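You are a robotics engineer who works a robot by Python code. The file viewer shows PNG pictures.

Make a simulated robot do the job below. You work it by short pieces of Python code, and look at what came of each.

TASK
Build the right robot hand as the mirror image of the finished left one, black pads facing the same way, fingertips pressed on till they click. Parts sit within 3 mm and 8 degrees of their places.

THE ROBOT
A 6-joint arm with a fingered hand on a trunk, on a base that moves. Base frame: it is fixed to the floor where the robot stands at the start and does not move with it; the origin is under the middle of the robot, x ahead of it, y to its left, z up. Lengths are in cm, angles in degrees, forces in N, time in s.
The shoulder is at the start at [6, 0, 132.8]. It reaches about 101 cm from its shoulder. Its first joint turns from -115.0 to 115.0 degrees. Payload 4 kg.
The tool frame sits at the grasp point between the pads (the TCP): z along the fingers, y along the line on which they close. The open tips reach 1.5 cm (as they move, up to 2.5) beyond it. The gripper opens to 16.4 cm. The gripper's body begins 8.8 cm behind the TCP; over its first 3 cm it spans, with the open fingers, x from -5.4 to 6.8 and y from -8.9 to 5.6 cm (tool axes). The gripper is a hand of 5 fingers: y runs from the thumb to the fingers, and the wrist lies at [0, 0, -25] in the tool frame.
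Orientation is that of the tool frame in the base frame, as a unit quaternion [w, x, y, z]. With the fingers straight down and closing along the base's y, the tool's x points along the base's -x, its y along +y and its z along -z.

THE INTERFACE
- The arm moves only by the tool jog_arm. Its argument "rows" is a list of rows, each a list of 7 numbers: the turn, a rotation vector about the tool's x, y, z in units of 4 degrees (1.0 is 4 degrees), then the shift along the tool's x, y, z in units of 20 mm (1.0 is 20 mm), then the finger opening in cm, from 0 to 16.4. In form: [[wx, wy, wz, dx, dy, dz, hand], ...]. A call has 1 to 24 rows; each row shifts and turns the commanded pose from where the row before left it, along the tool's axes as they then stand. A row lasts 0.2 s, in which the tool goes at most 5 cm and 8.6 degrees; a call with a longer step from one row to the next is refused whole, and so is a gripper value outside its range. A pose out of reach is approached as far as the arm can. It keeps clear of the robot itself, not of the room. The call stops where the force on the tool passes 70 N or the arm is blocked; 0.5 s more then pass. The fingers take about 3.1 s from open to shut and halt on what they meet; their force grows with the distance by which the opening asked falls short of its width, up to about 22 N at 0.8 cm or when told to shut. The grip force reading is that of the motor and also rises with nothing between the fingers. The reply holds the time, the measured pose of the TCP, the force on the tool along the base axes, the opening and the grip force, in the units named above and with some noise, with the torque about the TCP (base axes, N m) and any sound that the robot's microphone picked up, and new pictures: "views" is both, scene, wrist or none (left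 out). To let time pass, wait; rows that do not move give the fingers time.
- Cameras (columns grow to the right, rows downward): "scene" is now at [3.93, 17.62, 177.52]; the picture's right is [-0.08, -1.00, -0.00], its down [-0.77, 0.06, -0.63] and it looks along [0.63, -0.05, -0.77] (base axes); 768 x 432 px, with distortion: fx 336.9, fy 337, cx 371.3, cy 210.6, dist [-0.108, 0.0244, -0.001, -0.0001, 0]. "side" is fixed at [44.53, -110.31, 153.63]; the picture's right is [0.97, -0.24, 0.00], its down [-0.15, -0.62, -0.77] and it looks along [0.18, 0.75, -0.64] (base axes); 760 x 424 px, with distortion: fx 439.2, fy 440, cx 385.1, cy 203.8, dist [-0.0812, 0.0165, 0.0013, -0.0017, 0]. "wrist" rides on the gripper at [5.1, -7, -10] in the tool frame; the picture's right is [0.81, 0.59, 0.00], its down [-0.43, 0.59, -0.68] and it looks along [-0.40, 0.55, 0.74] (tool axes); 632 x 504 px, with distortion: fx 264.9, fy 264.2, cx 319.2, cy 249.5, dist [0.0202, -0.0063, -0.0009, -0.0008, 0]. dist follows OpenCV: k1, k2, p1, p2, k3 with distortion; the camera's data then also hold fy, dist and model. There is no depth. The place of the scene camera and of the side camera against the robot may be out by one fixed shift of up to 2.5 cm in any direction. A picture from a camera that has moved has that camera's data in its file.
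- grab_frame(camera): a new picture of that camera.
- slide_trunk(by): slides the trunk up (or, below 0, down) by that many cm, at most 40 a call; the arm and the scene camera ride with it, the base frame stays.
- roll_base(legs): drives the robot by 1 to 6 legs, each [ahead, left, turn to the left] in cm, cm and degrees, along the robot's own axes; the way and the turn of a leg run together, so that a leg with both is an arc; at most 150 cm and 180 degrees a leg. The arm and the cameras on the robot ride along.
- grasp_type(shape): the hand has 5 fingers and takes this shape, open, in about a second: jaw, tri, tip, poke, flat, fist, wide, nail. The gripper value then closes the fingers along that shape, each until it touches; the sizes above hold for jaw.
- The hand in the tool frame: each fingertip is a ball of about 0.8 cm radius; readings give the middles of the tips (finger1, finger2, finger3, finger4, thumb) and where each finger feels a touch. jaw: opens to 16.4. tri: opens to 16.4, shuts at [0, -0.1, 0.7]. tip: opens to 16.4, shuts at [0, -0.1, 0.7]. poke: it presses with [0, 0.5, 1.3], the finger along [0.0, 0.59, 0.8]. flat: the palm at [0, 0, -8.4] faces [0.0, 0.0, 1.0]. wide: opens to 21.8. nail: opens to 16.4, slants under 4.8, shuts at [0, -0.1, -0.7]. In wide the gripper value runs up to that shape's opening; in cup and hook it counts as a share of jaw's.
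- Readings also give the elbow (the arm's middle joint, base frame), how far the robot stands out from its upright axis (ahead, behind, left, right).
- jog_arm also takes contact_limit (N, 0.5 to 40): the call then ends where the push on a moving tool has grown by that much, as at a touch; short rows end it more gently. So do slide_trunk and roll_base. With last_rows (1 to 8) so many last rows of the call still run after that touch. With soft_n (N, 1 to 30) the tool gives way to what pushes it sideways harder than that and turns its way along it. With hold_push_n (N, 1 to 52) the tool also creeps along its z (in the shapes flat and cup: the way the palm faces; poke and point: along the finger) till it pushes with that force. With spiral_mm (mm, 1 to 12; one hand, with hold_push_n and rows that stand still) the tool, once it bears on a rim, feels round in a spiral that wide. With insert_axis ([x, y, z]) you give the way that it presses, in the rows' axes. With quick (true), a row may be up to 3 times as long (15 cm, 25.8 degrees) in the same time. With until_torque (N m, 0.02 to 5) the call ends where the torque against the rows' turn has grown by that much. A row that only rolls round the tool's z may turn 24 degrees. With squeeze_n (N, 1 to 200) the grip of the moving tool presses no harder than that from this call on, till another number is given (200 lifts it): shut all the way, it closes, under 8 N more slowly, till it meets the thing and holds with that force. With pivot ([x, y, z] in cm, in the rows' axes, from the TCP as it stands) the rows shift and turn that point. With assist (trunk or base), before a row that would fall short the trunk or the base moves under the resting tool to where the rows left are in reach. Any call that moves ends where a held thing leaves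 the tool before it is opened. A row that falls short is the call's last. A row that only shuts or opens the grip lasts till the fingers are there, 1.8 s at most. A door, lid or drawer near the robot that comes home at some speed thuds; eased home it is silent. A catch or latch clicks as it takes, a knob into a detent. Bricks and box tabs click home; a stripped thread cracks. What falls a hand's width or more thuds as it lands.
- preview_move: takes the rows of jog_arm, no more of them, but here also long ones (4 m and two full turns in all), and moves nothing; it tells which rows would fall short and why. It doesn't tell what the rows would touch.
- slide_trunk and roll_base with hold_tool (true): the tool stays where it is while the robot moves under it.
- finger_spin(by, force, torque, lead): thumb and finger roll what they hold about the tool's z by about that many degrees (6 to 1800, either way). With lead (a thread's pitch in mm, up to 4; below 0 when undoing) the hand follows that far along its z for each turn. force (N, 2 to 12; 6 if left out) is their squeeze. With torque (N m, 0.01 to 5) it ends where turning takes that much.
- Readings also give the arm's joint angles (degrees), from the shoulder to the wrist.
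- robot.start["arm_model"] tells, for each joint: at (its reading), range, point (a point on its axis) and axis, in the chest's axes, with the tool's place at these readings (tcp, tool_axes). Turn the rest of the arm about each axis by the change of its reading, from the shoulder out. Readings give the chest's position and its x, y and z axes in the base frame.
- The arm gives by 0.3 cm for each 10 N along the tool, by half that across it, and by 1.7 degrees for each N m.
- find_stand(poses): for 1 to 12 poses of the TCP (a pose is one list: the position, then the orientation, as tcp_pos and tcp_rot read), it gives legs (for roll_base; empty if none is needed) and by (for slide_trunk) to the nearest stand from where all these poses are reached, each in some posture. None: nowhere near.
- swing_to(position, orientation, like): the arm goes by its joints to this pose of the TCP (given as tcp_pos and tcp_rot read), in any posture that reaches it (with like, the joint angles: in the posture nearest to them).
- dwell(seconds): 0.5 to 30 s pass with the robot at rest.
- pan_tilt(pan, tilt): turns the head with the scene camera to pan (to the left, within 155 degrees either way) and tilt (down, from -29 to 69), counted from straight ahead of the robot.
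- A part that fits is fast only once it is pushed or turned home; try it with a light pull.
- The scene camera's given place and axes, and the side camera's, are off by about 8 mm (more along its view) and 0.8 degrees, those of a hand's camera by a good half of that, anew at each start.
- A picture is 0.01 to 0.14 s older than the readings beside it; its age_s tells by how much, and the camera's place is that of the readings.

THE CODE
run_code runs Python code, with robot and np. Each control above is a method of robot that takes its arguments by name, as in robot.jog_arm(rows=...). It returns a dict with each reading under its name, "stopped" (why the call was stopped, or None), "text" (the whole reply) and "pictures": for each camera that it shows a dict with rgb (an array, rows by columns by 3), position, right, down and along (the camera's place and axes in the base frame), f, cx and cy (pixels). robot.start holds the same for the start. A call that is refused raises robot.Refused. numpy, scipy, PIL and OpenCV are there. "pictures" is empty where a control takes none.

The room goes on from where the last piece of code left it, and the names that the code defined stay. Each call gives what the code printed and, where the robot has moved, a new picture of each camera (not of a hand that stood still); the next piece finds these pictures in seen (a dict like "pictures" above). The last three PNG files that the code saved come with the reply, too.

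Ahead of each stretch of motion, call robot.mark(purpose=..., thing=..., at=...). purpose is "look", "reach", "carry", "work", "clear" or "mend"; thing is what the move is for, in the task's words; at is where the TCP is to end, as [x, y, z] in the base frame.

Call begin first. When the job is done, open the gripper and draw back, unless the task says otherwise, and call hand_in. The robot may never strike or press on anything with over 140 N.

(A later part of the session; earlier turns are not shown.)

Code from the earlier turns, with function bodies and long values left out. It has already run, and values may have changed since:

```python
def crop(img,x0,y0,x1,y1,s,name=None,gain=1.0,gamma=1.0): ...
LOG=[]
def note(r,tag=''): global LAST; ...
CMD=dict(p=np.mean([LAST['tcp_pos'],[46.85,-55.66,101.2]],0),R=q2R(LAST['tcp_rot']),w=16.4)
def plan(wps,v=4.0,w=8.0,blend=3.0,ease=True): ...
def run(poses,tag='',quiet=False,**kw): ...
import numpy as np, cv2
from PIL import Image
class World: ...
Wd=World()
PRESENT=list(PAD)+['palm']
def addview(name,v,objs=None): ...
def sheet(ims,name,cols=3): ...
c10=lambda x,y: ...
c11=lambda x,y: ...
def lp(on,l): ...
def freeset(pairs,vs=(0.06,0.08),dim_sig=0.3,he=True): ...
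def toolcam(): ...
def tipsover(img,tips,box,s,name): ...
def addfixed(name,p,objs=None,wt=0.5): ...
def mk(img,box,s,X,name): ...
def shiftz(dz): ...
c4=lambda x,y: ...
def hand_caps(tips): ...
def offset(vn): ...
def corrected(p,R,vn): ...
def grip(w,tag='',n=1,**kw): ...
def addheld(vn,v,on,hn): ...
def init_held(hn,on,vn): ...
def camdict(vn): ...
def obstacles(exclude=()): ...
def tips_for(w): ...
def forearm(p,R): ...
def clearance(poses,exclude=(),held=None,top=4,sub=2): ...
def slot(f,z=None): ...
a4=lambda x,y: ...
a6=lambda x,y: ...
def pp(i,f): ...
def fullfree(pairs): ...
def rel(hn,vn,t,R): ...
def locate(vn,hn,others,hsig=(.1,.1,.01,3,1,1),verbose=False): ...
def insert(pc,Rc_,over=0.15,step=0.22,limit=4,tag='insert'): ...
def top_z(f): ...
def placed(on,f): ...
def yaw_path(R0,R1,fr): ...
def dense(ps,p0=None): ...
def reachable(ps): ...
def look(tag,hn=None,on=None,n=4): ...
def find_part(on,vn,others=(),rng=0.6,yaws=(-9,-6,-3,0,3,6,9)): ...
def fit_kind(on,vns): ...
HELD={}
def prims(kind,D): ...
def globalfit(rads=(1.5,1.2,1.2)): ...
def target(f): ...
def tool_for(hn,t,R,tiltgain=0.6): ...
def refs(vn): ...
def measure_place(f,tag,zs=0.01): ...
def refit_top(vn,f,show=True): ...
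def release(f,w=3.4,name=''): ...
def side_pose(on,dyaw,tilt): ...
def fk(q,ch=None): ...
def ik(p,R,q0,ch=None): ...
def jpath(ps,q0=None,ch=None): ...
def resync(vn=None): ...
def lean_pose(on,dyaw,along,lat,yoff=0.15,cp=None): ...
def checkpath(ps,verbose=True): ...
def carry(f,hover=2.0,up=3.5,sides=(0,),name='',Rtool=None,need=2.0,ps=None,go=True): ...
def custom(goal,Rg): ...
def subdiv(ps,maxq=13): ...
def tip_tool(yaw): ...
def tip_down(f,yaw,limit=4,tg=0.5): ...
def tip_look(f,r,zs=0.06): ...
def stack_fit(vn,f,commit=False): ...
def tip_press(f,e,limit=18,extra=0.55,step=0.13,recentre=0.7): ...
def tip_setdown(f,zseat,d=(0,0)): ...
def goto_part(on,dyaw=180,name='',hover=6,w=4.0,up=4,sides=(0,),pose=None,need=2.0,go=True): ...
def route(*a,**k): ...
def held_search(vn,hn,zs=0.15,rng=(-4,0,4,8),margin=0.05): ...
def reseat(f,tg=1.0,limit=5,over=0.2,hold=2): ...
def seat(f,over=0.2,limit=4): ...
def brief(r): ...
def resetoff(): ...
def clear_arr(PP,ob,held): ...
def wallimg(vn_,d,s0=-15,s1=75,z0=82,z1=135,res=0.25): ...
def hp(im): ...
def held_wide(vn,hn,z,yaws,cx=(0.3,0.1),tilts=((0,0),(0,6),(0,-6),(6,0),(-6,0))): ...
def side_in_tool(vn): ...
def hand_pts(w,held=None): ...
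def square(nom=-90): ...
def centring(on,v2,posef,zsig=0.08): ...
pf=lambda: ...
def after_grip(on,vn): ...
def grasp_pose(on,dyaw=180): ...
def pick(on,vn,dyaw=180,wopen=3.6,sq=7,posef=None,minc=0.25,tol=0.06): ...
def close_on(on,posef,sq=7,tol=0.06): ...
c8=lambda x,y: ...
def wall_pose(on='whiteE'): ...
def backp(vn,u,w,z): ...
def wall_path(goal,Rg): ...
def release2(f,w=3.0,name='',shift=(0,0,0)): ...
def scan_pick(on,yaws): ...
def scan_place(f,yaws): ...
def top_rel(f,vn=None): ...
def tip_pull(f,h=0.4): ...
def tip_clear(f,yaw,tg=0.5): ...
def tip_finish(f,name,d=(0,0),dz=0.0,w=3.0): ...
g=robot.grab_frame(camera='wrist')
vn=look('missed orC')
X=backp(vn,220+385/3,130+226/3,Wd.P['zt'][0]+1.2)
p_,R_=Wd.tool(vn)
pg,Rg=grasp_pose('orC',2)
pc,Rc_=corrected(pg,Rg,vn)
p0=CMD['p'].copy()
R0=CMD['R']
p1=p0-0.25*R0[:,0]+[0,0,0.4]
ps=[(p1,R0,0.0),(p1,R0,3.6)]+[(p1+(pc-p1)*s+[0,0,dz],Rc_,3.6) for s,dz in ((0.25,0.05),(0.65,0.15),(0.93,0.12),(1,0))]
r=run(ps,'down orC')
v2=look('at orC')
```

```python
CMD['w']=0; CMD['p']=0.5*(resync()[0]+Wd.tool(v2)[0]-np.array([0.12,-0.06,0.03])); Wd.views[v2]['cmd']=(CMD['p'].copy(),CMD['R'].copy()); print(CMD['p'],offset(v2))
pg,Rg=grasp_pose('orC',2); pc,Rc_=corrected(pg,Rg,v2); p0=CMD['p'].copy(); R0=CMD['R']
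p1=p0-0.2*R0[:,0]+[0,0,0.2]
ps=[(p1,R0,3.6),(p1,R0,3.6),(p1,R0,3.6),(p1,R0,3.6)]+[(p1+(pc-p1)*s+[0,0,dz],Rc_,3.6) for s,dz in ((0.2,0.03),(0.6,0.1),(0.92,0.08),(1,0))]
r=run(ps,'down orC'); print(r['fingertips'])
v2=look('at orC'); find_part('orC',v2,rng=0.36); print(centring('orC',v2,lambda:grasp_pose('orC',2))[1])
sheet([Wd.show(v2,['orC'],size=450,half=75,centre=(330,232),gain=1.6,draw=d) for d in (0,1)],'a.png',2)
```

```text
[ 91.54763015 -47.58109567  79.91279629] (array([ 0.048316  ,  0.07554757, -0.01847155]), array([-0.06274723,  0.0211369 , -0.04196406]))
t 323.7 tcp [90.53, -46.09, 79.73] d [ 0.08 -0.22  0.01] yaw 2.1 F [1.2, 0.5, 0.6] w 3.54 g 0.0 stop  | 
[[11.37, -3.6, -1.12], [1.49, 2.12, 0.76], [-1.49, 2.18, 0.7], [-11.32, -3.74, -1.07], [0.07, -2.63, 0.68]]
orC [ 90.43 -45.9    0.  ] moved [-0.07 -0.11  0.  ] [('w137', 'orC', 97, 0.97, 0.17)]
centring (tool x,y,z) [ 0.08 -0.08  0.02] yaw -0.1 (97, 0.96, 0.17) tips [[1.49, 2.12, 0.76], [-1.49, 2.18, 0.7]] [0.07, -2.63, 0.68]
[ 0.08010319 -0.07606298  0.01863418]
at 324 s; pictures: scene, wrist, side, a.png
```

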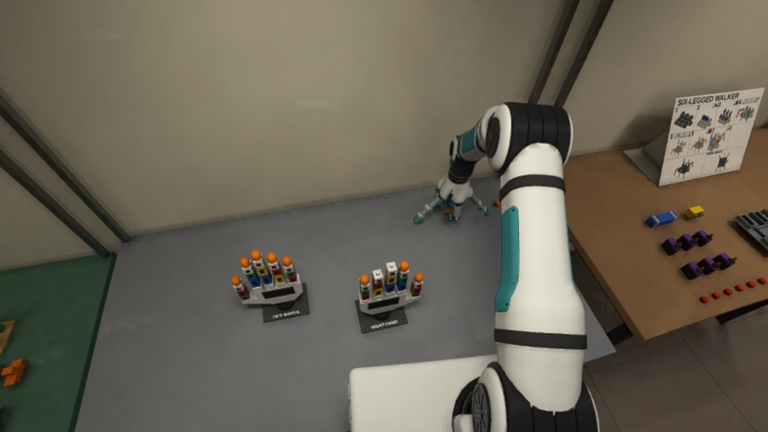

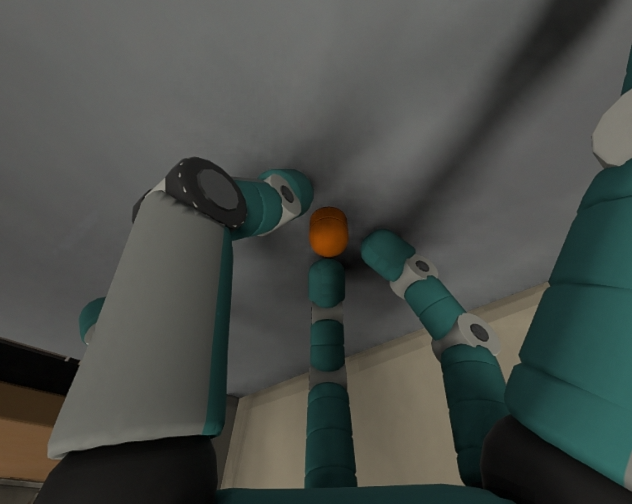

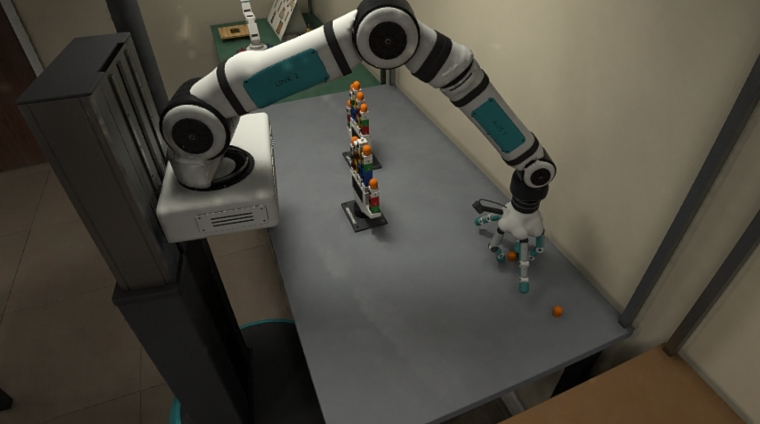

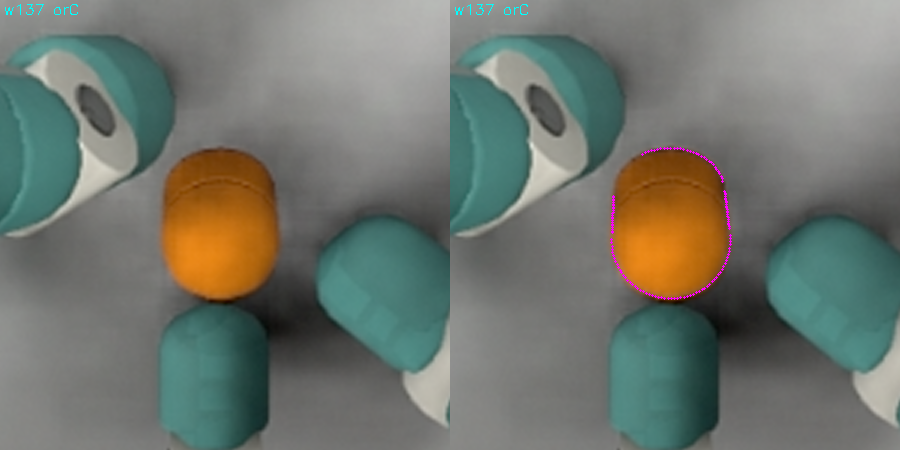

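```python
r=grip(0,'close orC',squeeze_n=16); hn=after_grip('orC',v2); resetoff(); print(LAST['fingertips'])
if hn and HELD['ok'] and LAST['grasp_force']>10: vn=carry('R',Rtool=tip_tool(18.5),hover=1.8,name='orange fingertip onto the ring finger',sides=(0,5,-5),need=2.5)
```

```text
t 325.0 tcp [90.54, -46.08, 79.72] d [ 0.09 -0.21 -0.  ] yaw 2.1 F [0.6, -0.2, 0.6] w 1.23 g 16.0 stop  | mean force: [-0.12, -0.05, 0.65] | touch: [-, [0.59, 0.92, 0.74], [-0.55, 0.83, 0.83], -, [-0.1, -0.84, 0.71]]
expected [-0.09 -0.08 -1.78 87.87 -0.11  0.26] held [-0.08  0.04 -1.76 87.87 -1.9   1.4 ] (67, 0.94, 0.2)
[[11.05, -3.57, -0.83], [0.91, 1.27, 0.66], [-1.0, 1.25, 0.74], [-10.99, -3.58, -0.77], [-0.06, -1.36, 0.7]]
at 325 s; pictures: scene, wrist, side, b.png
```

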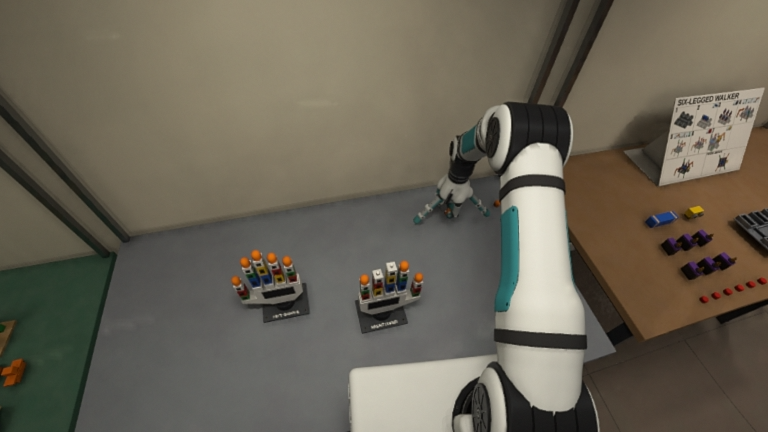

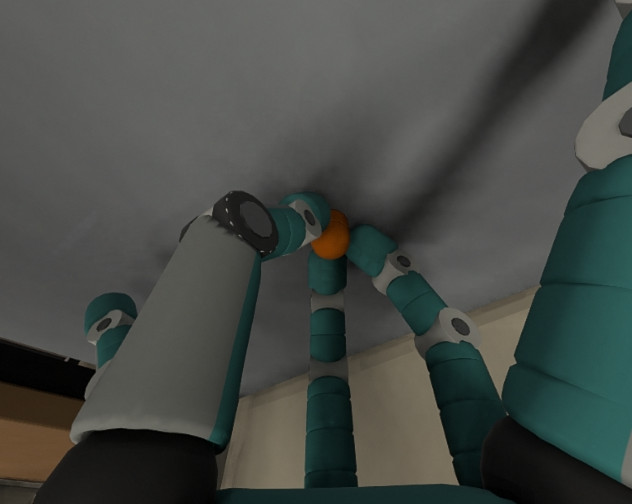

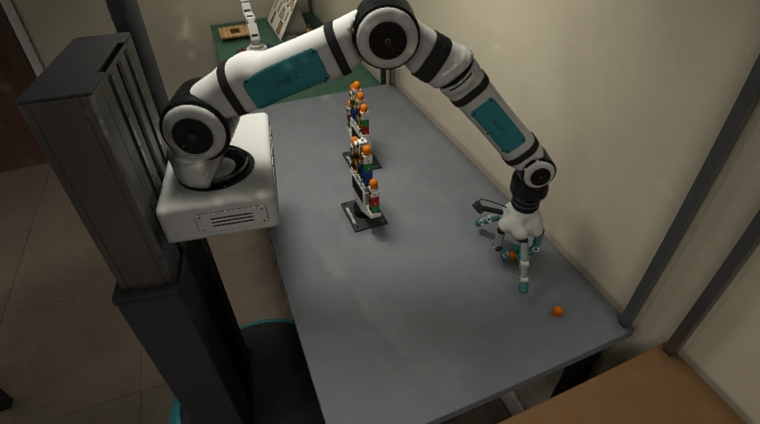

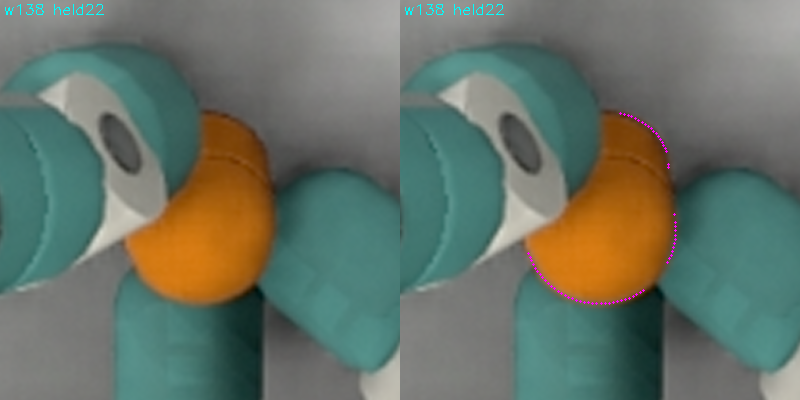

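```python
HELD['ok']=True
vn=carry('R',Rtool=tip_tool(18.5),hover=1.8,name='orange fingertip onto the ring finger',sides=(0,5,-5),need=2.5); print(LAST['fingertips']); tip_clear('R',18.5,0.4)
```

```text
route 17 rows, margin 0.10 (0.66, '@whiteE', 'f3.2', np.int64(16)) ends -0.03 0.66 [ 74.9 -33.  107. ] [ 63.1 -23.1 107. ]
seat clearance [('@whiteB', 0.34, 'f2.2', 0), ('@whiteE', 0.46, 'f3.2', 0), ('@orB', 0.58, 'f2.2', 0)]
joints end [-27.  -4. 138.  -1.  45.   8.] min|q5| 42.9 max step [5. 6. 6. 0. 3. 4.]  0.0
t 329.4 tcp [59.51, -20.14, 102.92] d [ 0.13 -0.1  -0.05] yaw 18.4 F [0.7, -0.9, -0.2] w 1.27 g 15.7 stop  | touch: [-, [0.74, 0.97, 0.62], [-0.49, 0.83, 0.74], -, [-0.03, -0.83, 0.72]]
w139 v [-0.01  0.07  0.06 -0.    0.02 -0.02] held [-0.09  0.1  -1.76 87.87 -2.53  1.38] REL (array([-0.17,  0.08,  1.75]), array([   3. ,   -0.8, -173.6])) [('palm', 319, 0.84, 0.2), ('@grB', 40, 0.8, 0.29), ('@redC', 36, 0.94, 0.42), ('@blueA', 81, 0.86, 0.21), ('@redB', 78, 0.91, 0.2), ('@yelA', 133, 0.88, 0.17), ('@grA', 61, 0.95, 0.08), ('@blueB', 124, 0.82, 0.2), ('@whiteA', 88, 0.9, 0.25), ('@redA', 139, 0.84, 0.21), ('@yelB', 65, 0.57, 0.33), ('@whiteB', 166, 0.8, 0.18), ('@whiteE', 35, 0.54, 0.31), ('@orB', 83, 1.0, 0.17), ('held22', 55, 0.95, 0.09)]
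[[9.0, -2.9, 0.45], [1.04, 1.28, 0.72], [-1.0, 1.25, 0.74], [-8.85, -2.85, 0.53], [-0.04, -1.22, 0.59]]
[('@whiteE', 0.41, 'f3.2'), ('@orB', 0.47, 'f2.2'), ('@yelB', 0.91, 'f3.2'), ('@orD', 1.33, 'f4.1')]
at 329 s; pictures: scene, wrist, side, a.png
```

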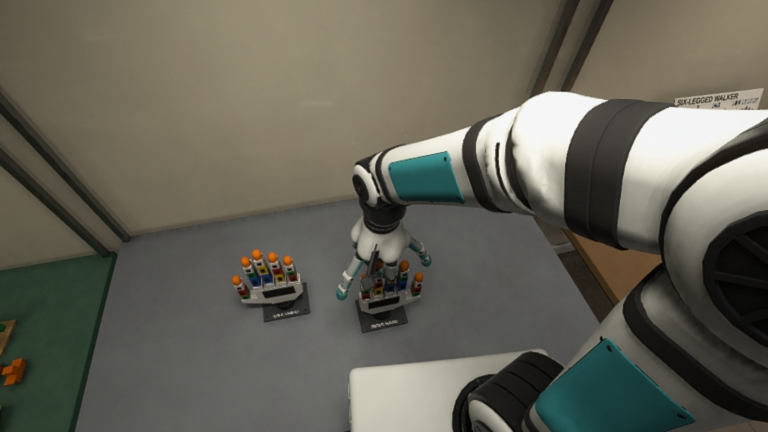

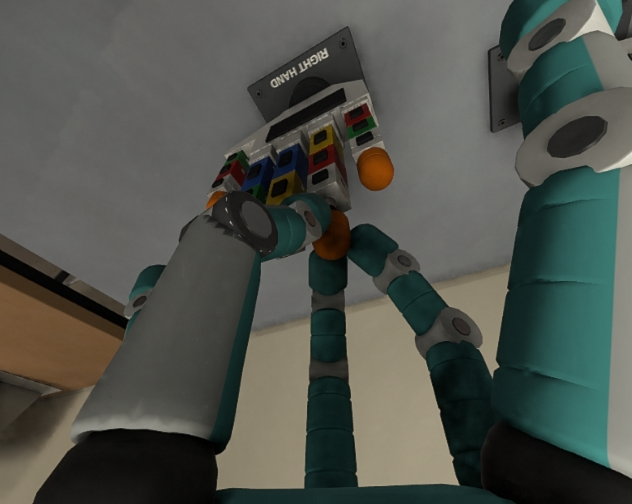

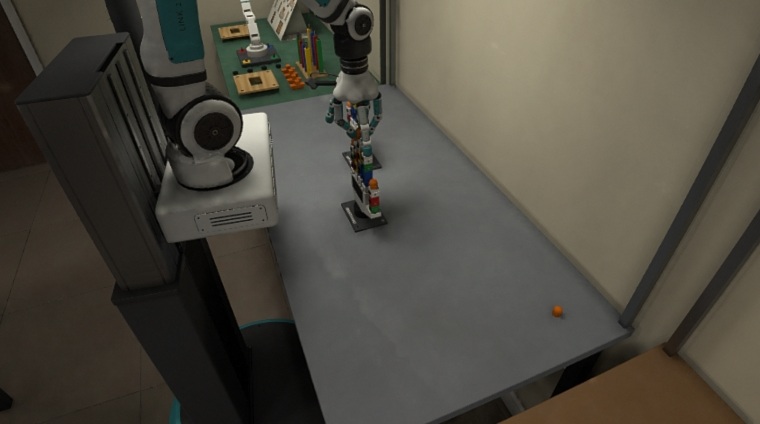

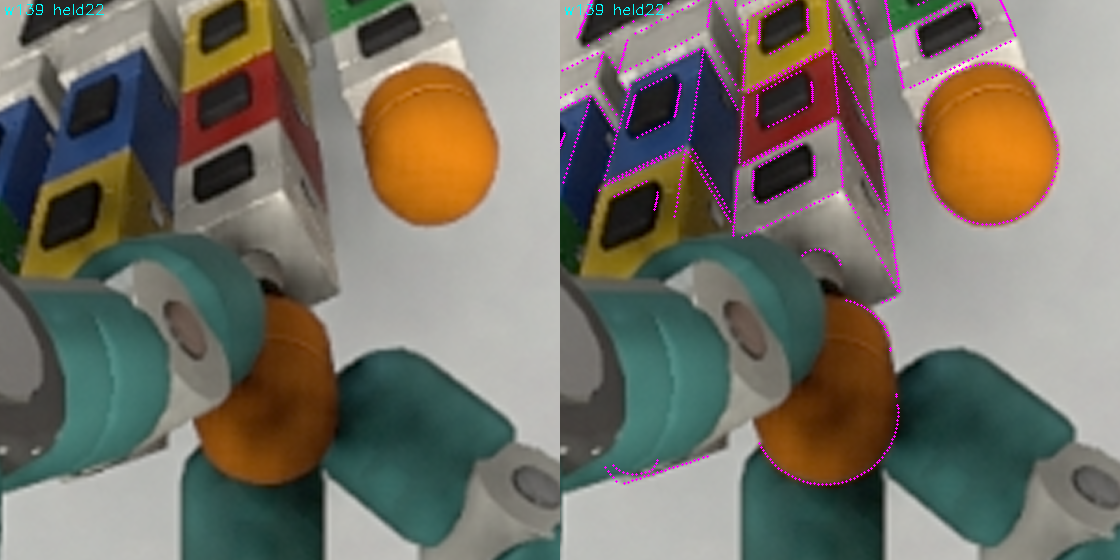

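```python
e=tip_down('R',18.5,tg=0.35); top_rel('R')
```

```text
t 331.4 tcp [59.45, -20.04, 101.97] d [ 0.26 -0.04  0.9 ] yaw 18.7 F [-0.5, -1.2, -0.3] w 1.32 g 16.2 stop stopped in row 7: the force on the tool chang | touch: [-, [0.67, 0.87, 0.66], [-0.64, 0.78, 0.69], -, [-0.04, -0.81, 0.68]]
w140 [-0.07  0.1  -1.76 87.87 -2.8   1.9 ] REL (array([-0.01, -0.04,  0.7 ]), array([   3. ,   -1.8, -173.3])) [('w140', 'held22', 64, 0.95, 0.18)] tool z over seat 0.71
0 (126, 0.83, 0.15) white moved [ 0.01 -0.03  0.14 -0.21 -0.01 -1.22] tip rel [ 0.02 -0.01  0.56]
0.2 (127, 0.85, 0.15) white moved [ 0.07 -0.05  0.26 -0.36  0.01 -0.9 ] tip rel [-0.04  0.02  0.44]
0.4 (128, 0.87, 0.09) white moved [ 0.12 -0.07  0.36 -0.5   0.01 -0.79] tip rel [-0.1   0.03  0.34]
at 331 s; pictures: scene, wrist, side, a.png
```

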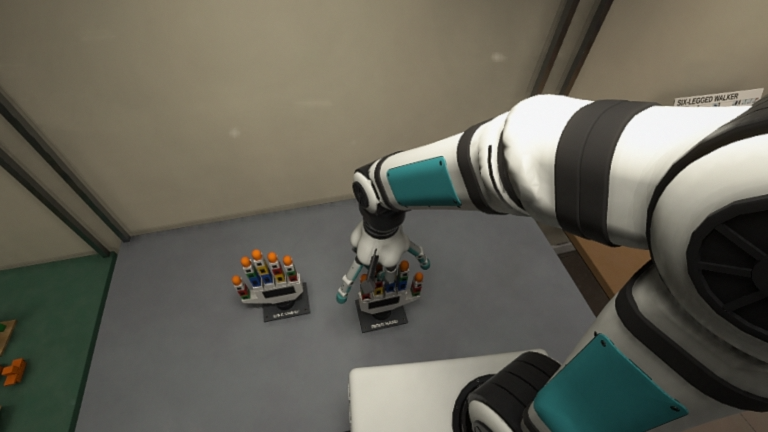

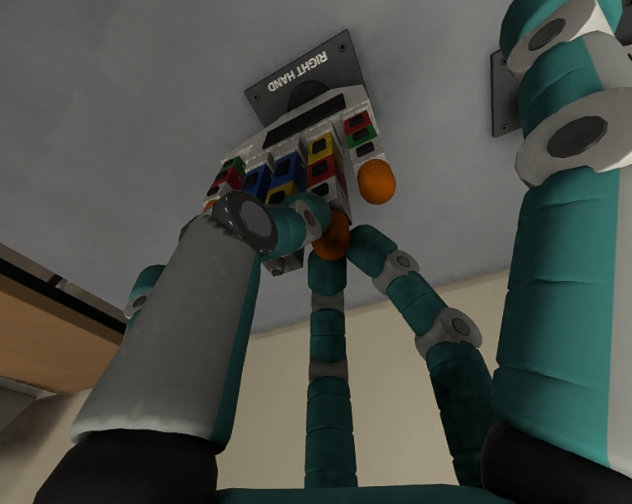

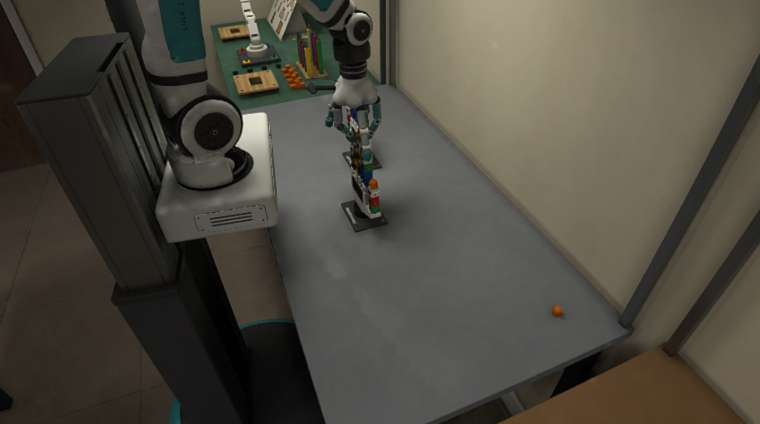

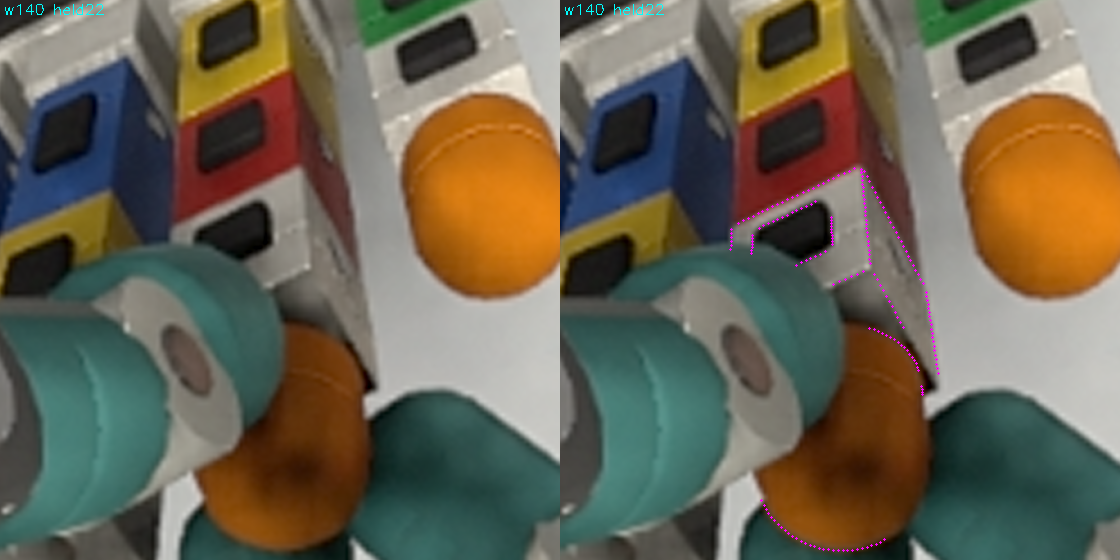

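```python
e=tip_press('R',e,extra=0.45)
if 'snap' in LAST['text']: e=tip_pull('R')
```

```text
t 333.5 tcp [59.35, -20.04, 101.19] d [ 0.16 -0.01  0.42] yaw 18.6 F [-0.7, 0.4, 10.8] w 1.36 g 16.3 stop  | touch: [-, [0.56, 0.89, 0.77], [-0.62, 0.82, 0.65], -, [0.04, -0.76, 0.64]] | heard: snap
w141 [-0.07  0.09 -1.67 87.87 -3.04  2.54] REL (array([-0.03, -0.  ,  0.11]), array([   3.2,   -2.7, -173.3])) [('w141', 'held22', 67, 0.9, 0.19)] tool z over seat 0.03
t 334.4 tcp [59.43, -19.99, 101.48] d [ 0.24  0.04 -0.17] yaw 18.8 F [-1.0, 0.2, -0.8] w 1.35 g 16.6 stop  | touch: [-, [0.55, 0.93, 0.65], [-0.62, 0.8, 0.77], -, [0.03, -0.8, 0.67]]
w142 [-0.08  0.06 -1.73 87.87 -2.53  2.24] REL (array([ 0.01, -0.  ,  0.4 ]), array([   2.6,   -2.3, -173.2])) [('w142', 'held22', 67, 0.9, 0.19)] tool z over seat 0.37
0 (96, 0.78, 0.08) white moved [-0.18  0.05  0.17  0.13 -0.35  1.24] tip rel [ 0.14 -0.07  0.22]
0.2 (95, 0.76, 0.08) white moved [-0.11  0.03  0.31 -0.   -0.26  1.31] tip rel [ 0.07 -0.04  0.09]
0.4 (94, 0.78, 0.08) white moved [-0.05  0.01  0.43 -0.14 -0.13  1.52] tip rel [-0.   -0.02 -0.04]
at 334 s; pictures: scene, wrist, side, a.png
```

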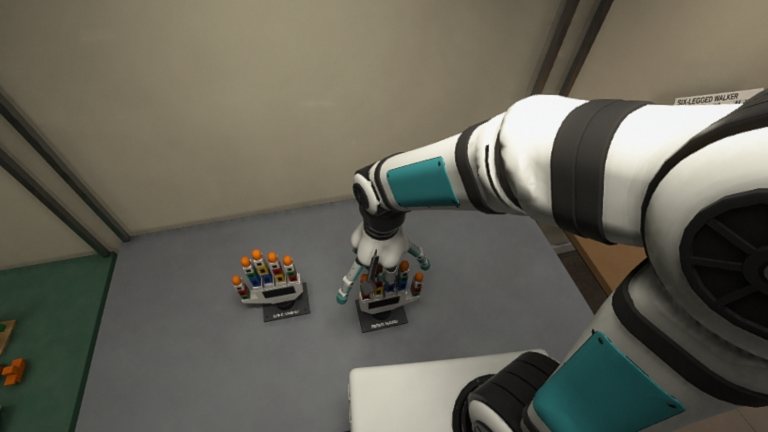

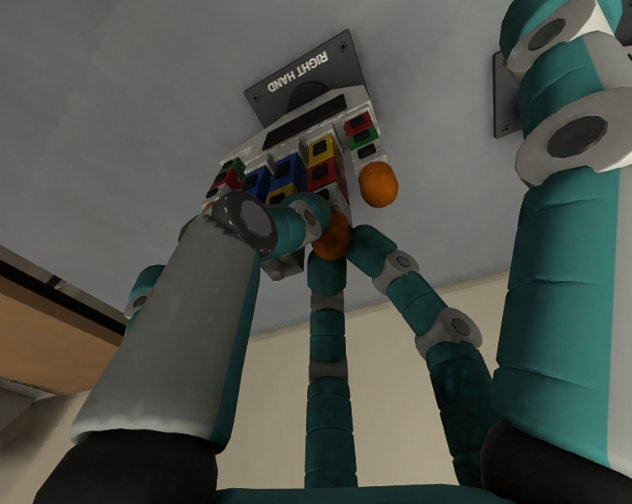

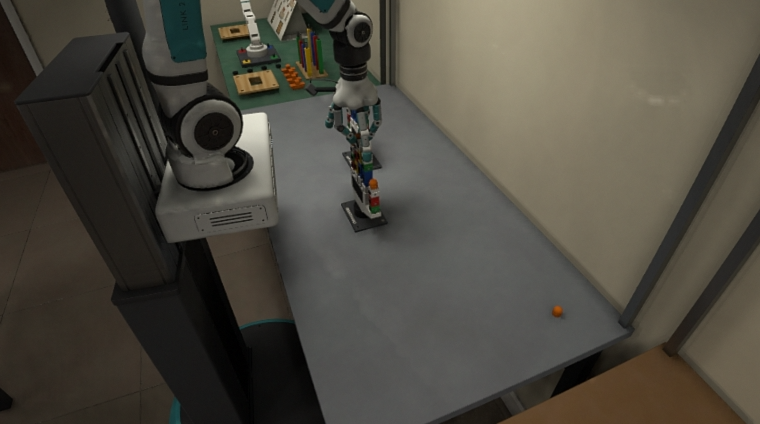

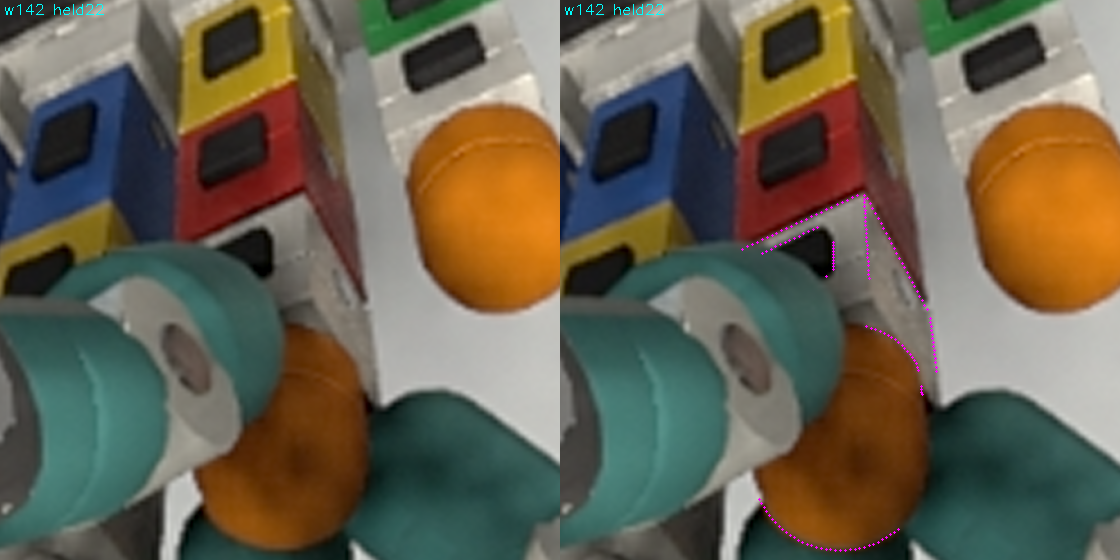

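```python
vn=tip_finish('R','orange fingertip on the ring finger',dz=0.04)
print(scan_place('M',list(range(-5,26,5))))
vn=goto_part('orE',dyaw=12,name='orange fingertip for the middle finger',sides=(0,5,-5),need=2.5,hover=5,up=4.5,w=3.7); print(LAST['fingertips'])
```

```text
t 335.3 tcp [59.36, -20.09, 101.22] d [ 0.17 -0.06  0.03] yaw 18.8 F [-0.5, -0.4, 3.4] w 1.35 g 16.1 stop  | touch: [-, [0.61, 0.9, 0.76], [-0.61, 0.81, 0.73], -, [-0.01, -0.85, 0.66]]
t 336.8 tcp [59.39, -20.05, 100.99] d [ 0.2  -0.02 -0.2 ] yaw 18.8 F [-0.5, -0.1, 0.5] w 3.04 g 0.2 stop  | mean force: [-0.04, -0.2, 1.52]
placed @orC [-0.03 -1.38 21.61  0.   -0.11 -0.24] v [-0.04 -0.04  0.12] [('@yelA', 139, 0.88, 0.08), ('@redA', 137, 0.81, 0.19), ('@whiteB', 99, 0.88, 0.08), ('@orC', 92, 0.88, 0.18)]
[[ 0.   -1.41 12.97  1.57 -0.07  0.05]
 [-0.07 -1.38 16.55  2.15  0.55  0.87]
 [-0.07 -1.38 19.29  2.53  0.01  0.65]
 [-0.03 -1.38 21.61  0.   -0.11 -0.24]]
[(-5, '@orD', 0.13, 'f3.2'), (0, '@orD', 0.22, 'f3.2'), (5, '@orD', 0.34, 'f3.2'), (10, '@orD', 0.46, 'f3.2'), (15, '@orC', 0.35, 'f2.2'), (20, '@orC', 0.25, 'f2.2'), (25, '@orC', 0.18, 'f2.2')]
route 19 rows, margin 0.10 (-0.01, '@orC', 'f2.2', np.int64(0)) ends -0.01 3.35 [ 63.2 -25.2 107.2] [ 76.  -41.6 107.2]
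joints end [ 24.  67.  56.   0.  57. -36.] min|q5| 44.5 max step [6. 7. 9. 0. 5. 6.]  0.0
t 341.8 tcp [92.9, -63.44, 84.9] d [ 0.1  -0.26  0.2 ] yaw 11.9 F [0.6, -0.4, 0.4] w 3.59 g 0.1 stop  | 
orE [ 92.78 -63.18   0.  ] moved [-0.02  0.    0.  ] [('w144', 'orE', 71, 1.0, 0.17)]
[[11.25, -3.69, -1.06], [1.51, 2.17, 0.61], [-1.52, 2.05, 0.71], [-11.09, -3.61, -0.86], [-0.1, -2.6, 0.81]]
at 342 s; pictures: scene, wrist, side, b.png, a.png
```

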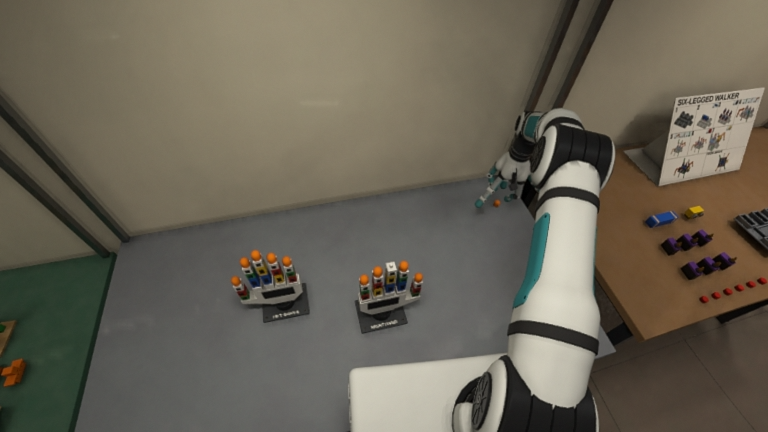

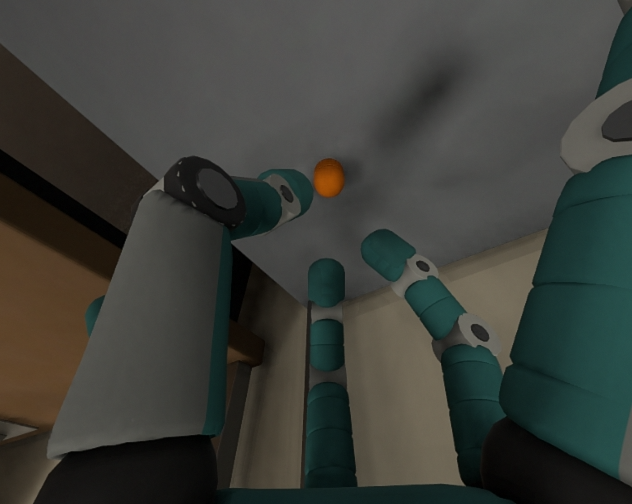

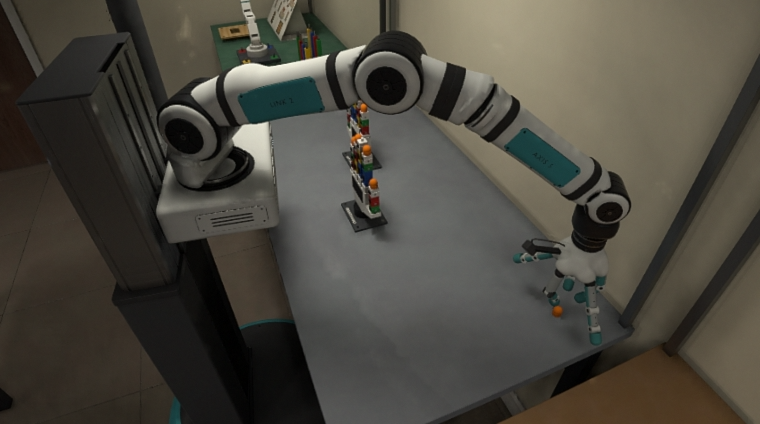

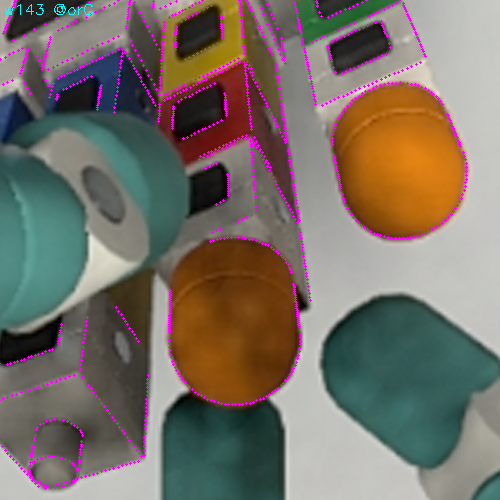

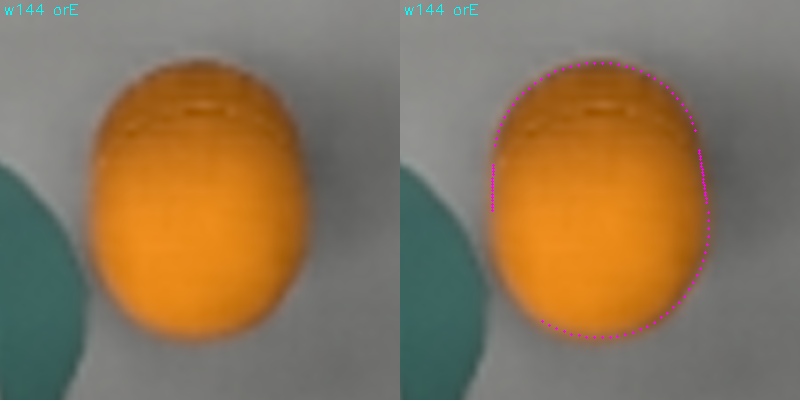

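```python
pg,Rg=grasp_pose('orE',12); pc,Rc_=corrected(pg,Rg,vn); w0=CMD['w']
ps=plan([(pc+[0,0,3.0],Rc_,w0),(pc,None,w0)],v=2.0,blend=1.5); hn=None
if checkpath(ps):
    r=run(ps,'down orE'); print(r['fingertips'])
    if not r['stopped'] and min(r['fingertips'][i][2] for i in (1,2,4))>0.48 and r['fingertips'][4][1]<-2.35:
        hn=close_on('orE',lambda:grasp_pose('orE',12),16); resetoff()
        if hn and LAST['width']>1.1 and LAST['grasp_force']>10:
            HELD['ok']=True; vn=carry('M',Rtool=tip_tool(10),hover=1.8,name='orange fingertip onto the middle finger',sides=(0,5,-5),need=2.5); tip_clear('M',10,0.35)
```

```text
joints end [ 24.  72.  54.  -0.  54. -36.] min|q5| 53.9 max step [0. 2. 1. 0. 1. 0.]  0.0
t 343.1 tcp [92.72, -63.09, 79.58] d [ 0.05 -0.17  0.06] yaw 11.8 F [0.7, -0.1, 1.5] w 3.59 g 0.1 stop  | 
[[11.25, -3.69, -1.06], [1.51, 2.17, 0.61], [-1.52, 2.05, 0.71], [-11.09, -3.61, -0.86], [-0.1, -2.6, 0.81]]
orE [ 92.7 -63.1   0. ] moved [-0.09  0.08  0.  ] [('w145', 'orE', 97, 1.0, 0.19)]
centring (tool x,y,z) [-0.   -0.15 -0.17] yaw 0.2 (97, 1.0, 0.19) tips [[1.51, 2.17, 0.61], [-1.52, 2.05, 0.71]] [-0.1, -2.6, 0.81]
t 343.8 tcp [92.73, -63.09, 79.6] d [ 0.06 -0.17  0.08] yaw 11.8 F [-0.1, -0.6, 1.3] w 2.09 g 0.2 stop  | mean force: [-0.02, 0.07, 0.43] | touch: [-, -, [-1.13, 1.39, 1.61], -, -]
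expected [-0.   -0.15 -1.59 78.19 -0.12  0.05] held [-0.02 -0.05 -1.59 78.19 -1.81 -0.06] (82, 0.95, 0.18)
at 344 s; pictures: scene, wrist, side, b.png
```

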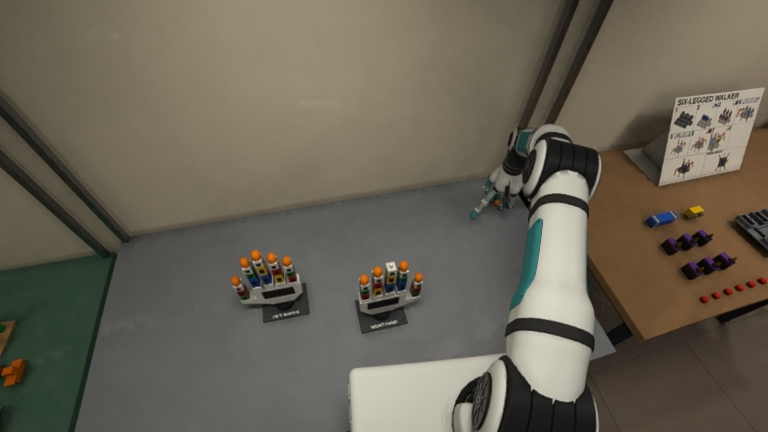

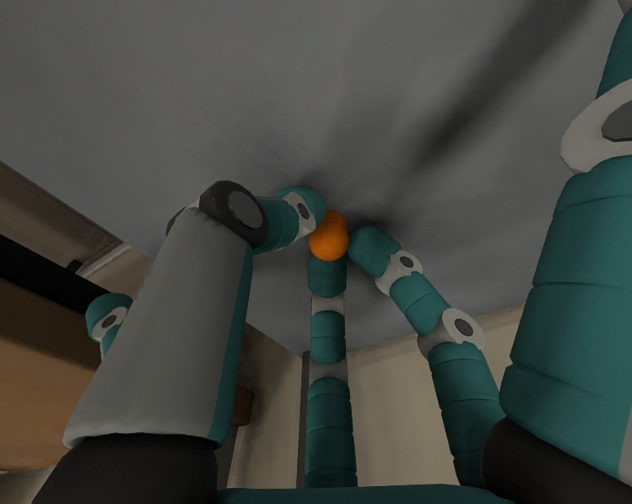

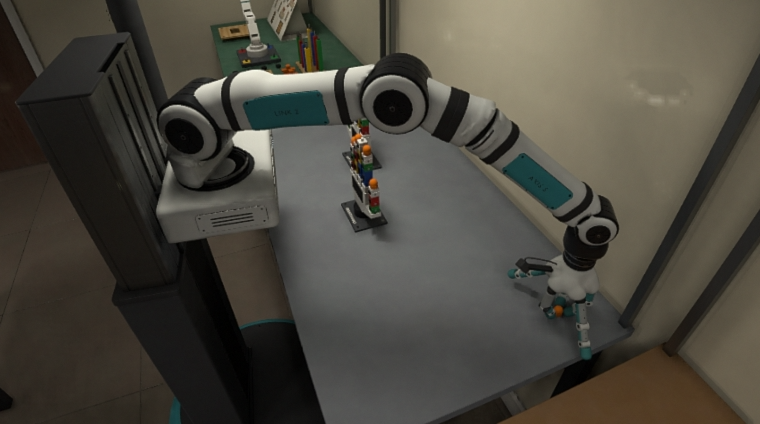

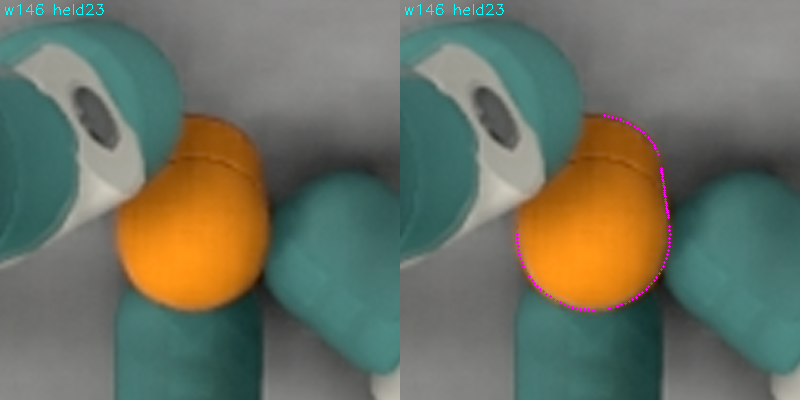

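```python
print(LAST['fingertips'])
p1=CMD['p']+[0,0,0.13]; r=run([(p1,CMD['R'],0)]*4,'close orE'); print(r['fingertips'])
hn=HELD['hn']; v2=look('closed orE',hn); m=Wd.P['o.'+hn].copy(); m[2]=-(Wd.tool(v2)[0][2]*0.5+0.5*(Wd.tool(HELD['vn'])[0][2]+0.13)-Wd.tool(HELD['vn'])[0][2])+m[2]; m[4:6]=HELD['prior'][4:6]; Wd.P['o.'+hn][:]=m
Wd.coarse(v2,hn,0.3,(0,),0.05); L=Wd.fit([(v2,hn)],{'o.'+hn:(m,[.3,.3,.05,0,2,2])},rads=(2.5,1.5,1.2,1.2),margin=-0.05,verbose=False); print(np.round(m,2),np.round(Wd.P['o.'+hn],2),L); HELD['vn']=v2
sheet([Wd.show(v2,[hn],size=400,half=52,centre=(330,232),gain=1.7,draw=d) for d in (0,1)],'b.png',2)
```

```text
[[11.25, -3.69, -1.06], [1.12, 1.49, 0.65], [-1.08, 1.65, 0.76], [-11.09, -3.61, -0.86], [0.02, -1.83, 0.7]]
t 344.9 tcp [92.86, -63.08, 79.72] d [ 0.19 -0.16  0.07] yaw 11.8 F [0.7, 0.1, -1.5] w 1.51 g 15.9 stop  | mean force: [0.09, 0.0, -0.15] | touch: [-, [0.52, 0.76, 0.55], [-0.71, 0.84, 0.61], -, [-0.06, -0.86, 0.72]]
[[10.02, -3.18, -0.03], [0.91, 1.23, 0.58], [-0.99, 1.23, 0.6], [-9.68, -3.18, 0.16], [0.06, -1.4, 0.63]]
[-0.02 -0.05 -1.75 78.19 -0.12  0.05] [ 0.05  0.12 -1.69 78.19  0.    3.72] [('w147', 'held23', 61, 0.87, 0.18)]
at 345 s; pictures: scene, wrist, side, b.png
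```

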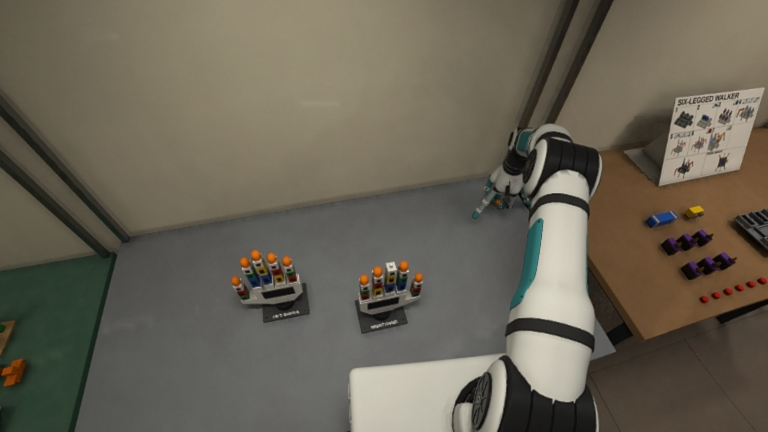

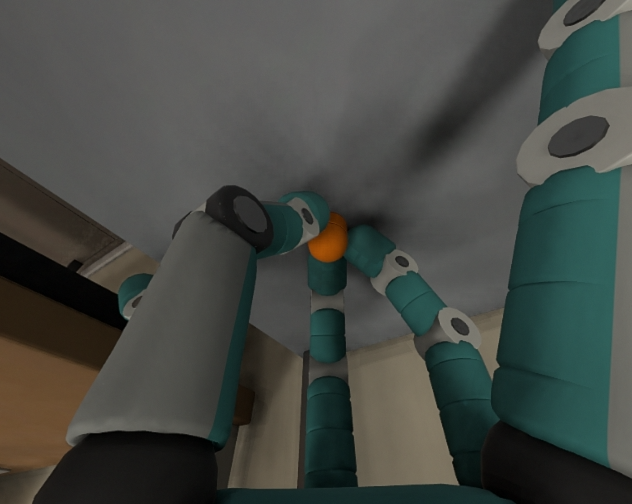

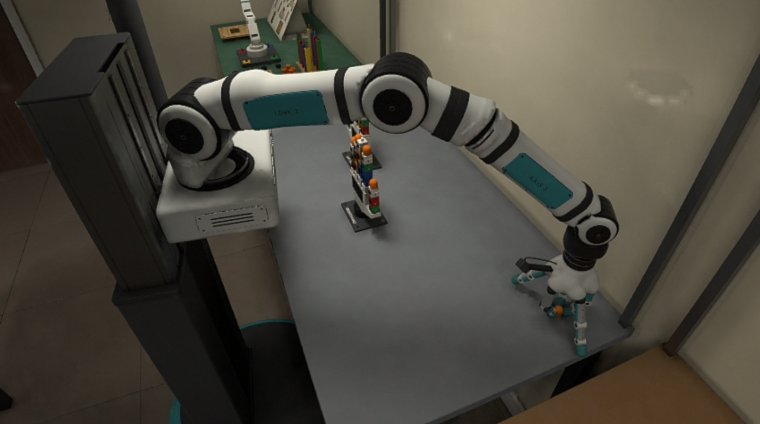

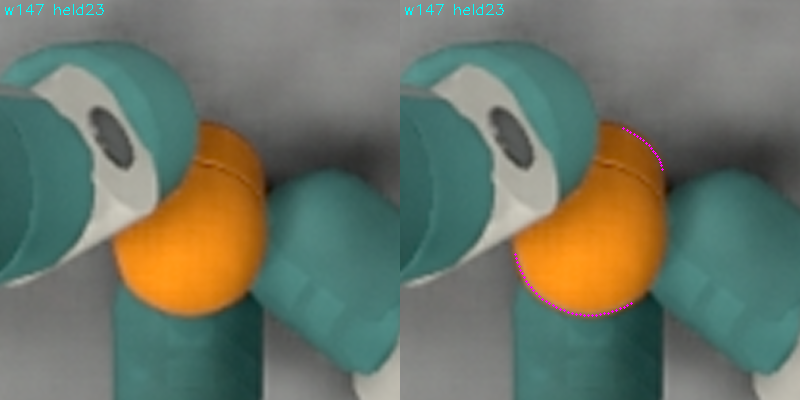

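```python
HELD['ok']=True; resetoff()
vn=carry('M',Rtool=tip_tool(10),hover=1.8,name='orange fingertip onto the middle finger',sides=(0,5,-5),need=2.5); print(LAST['fingertips']); tip_clear('M',10,0.3)
```

```text
route 19 rows, margin 0.10 (0.95, '@whiteE', 'held', np.int64(18)) ends -0.11 0.95 [ 76.2 -42.8 107.4] [ 60.3 -23.5 107.4]
seat clearance [('@whiteE', 0.28, 'f2.2', 0), ('@orC', 0.3, 'f2.2', 0), ('@orD', 0.42, 'f3.2', 0)]
joints end [-22.  -7. 138.  -1.  49.  13.] min|q5| 49.2 max step [6. 7. 9. 0. 2. 6.]  0.0
t 349.7 tcp [59.86, -22.54, 104.77] d [ 0.18  0.18 -0.17] yaw 10.2 F [-0.6, 0.2, 0.6] w 1.51 g 15.9 stop  | touch: [-, [0.58, 0.76, 0.59], [-0.74, 0.75, 0.52], -, [-0.01, -0.89, 0.71]]
w148 v [-0.05 -0.04  0.09  0.16 -0.07  0.01] held [ 0.04  0.13 -1.69 78.19 -0.5   4.61] REL (array([-0.11, -0.12,  1.68]), array([ -1.6,   5.1, 171.6])) [('palm', 314, 0.85, 0.19), ('@grB', 35, 0.71, 0.2), ('@redC', 64, 0.88, 0.32), ('@whiteC', 55, 0.73, 0.33), ('@blueA', 100, 0.72, 0.2), ('@orA', 9, 1.0, 0.2), ('@redB', 70, 0.99, 0.2), ('@yelA', 127, 0.8, 0.2), ('@grC', 64, 0.84, 0.18), ('@grA', 55, 0.93, 0.17), ('@blueB', 146, 0.84, 0.2), ('@whiteA', 86, 0.91, 0.3), ('@redA', 124, 0.9, 0.17), ('@yelB', 129, 0.66, 0.33), ('@whiteB', 121, 0.6, 0.2), ('@whiteE', 143, 0.88, 0.25), ('@orB', 76, 1.0, 0.18), ('@whiteD', 44, 0.43, 0.37), ('@orC', 87, 1.0, 0.18), ('held23', 41, 0.95, 0.16)]
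[[9.04, -2.82, 0.5], [0.91, 1.23, 0.58], [-0.99, 1.23, 0.6], [-9.68, -3.18, 0.16], [0.06, -1.4, 0.63]]
[('@orC', 0.23, 'f2.2'), ('@orD', 0.35, 'f3.2'), ('@whiteB', 1.9, 'f2.2'), ('@whiteD', 1.99, 'f3.2')]
at 350 s; pictures: scene, wrist, side, a.png
```

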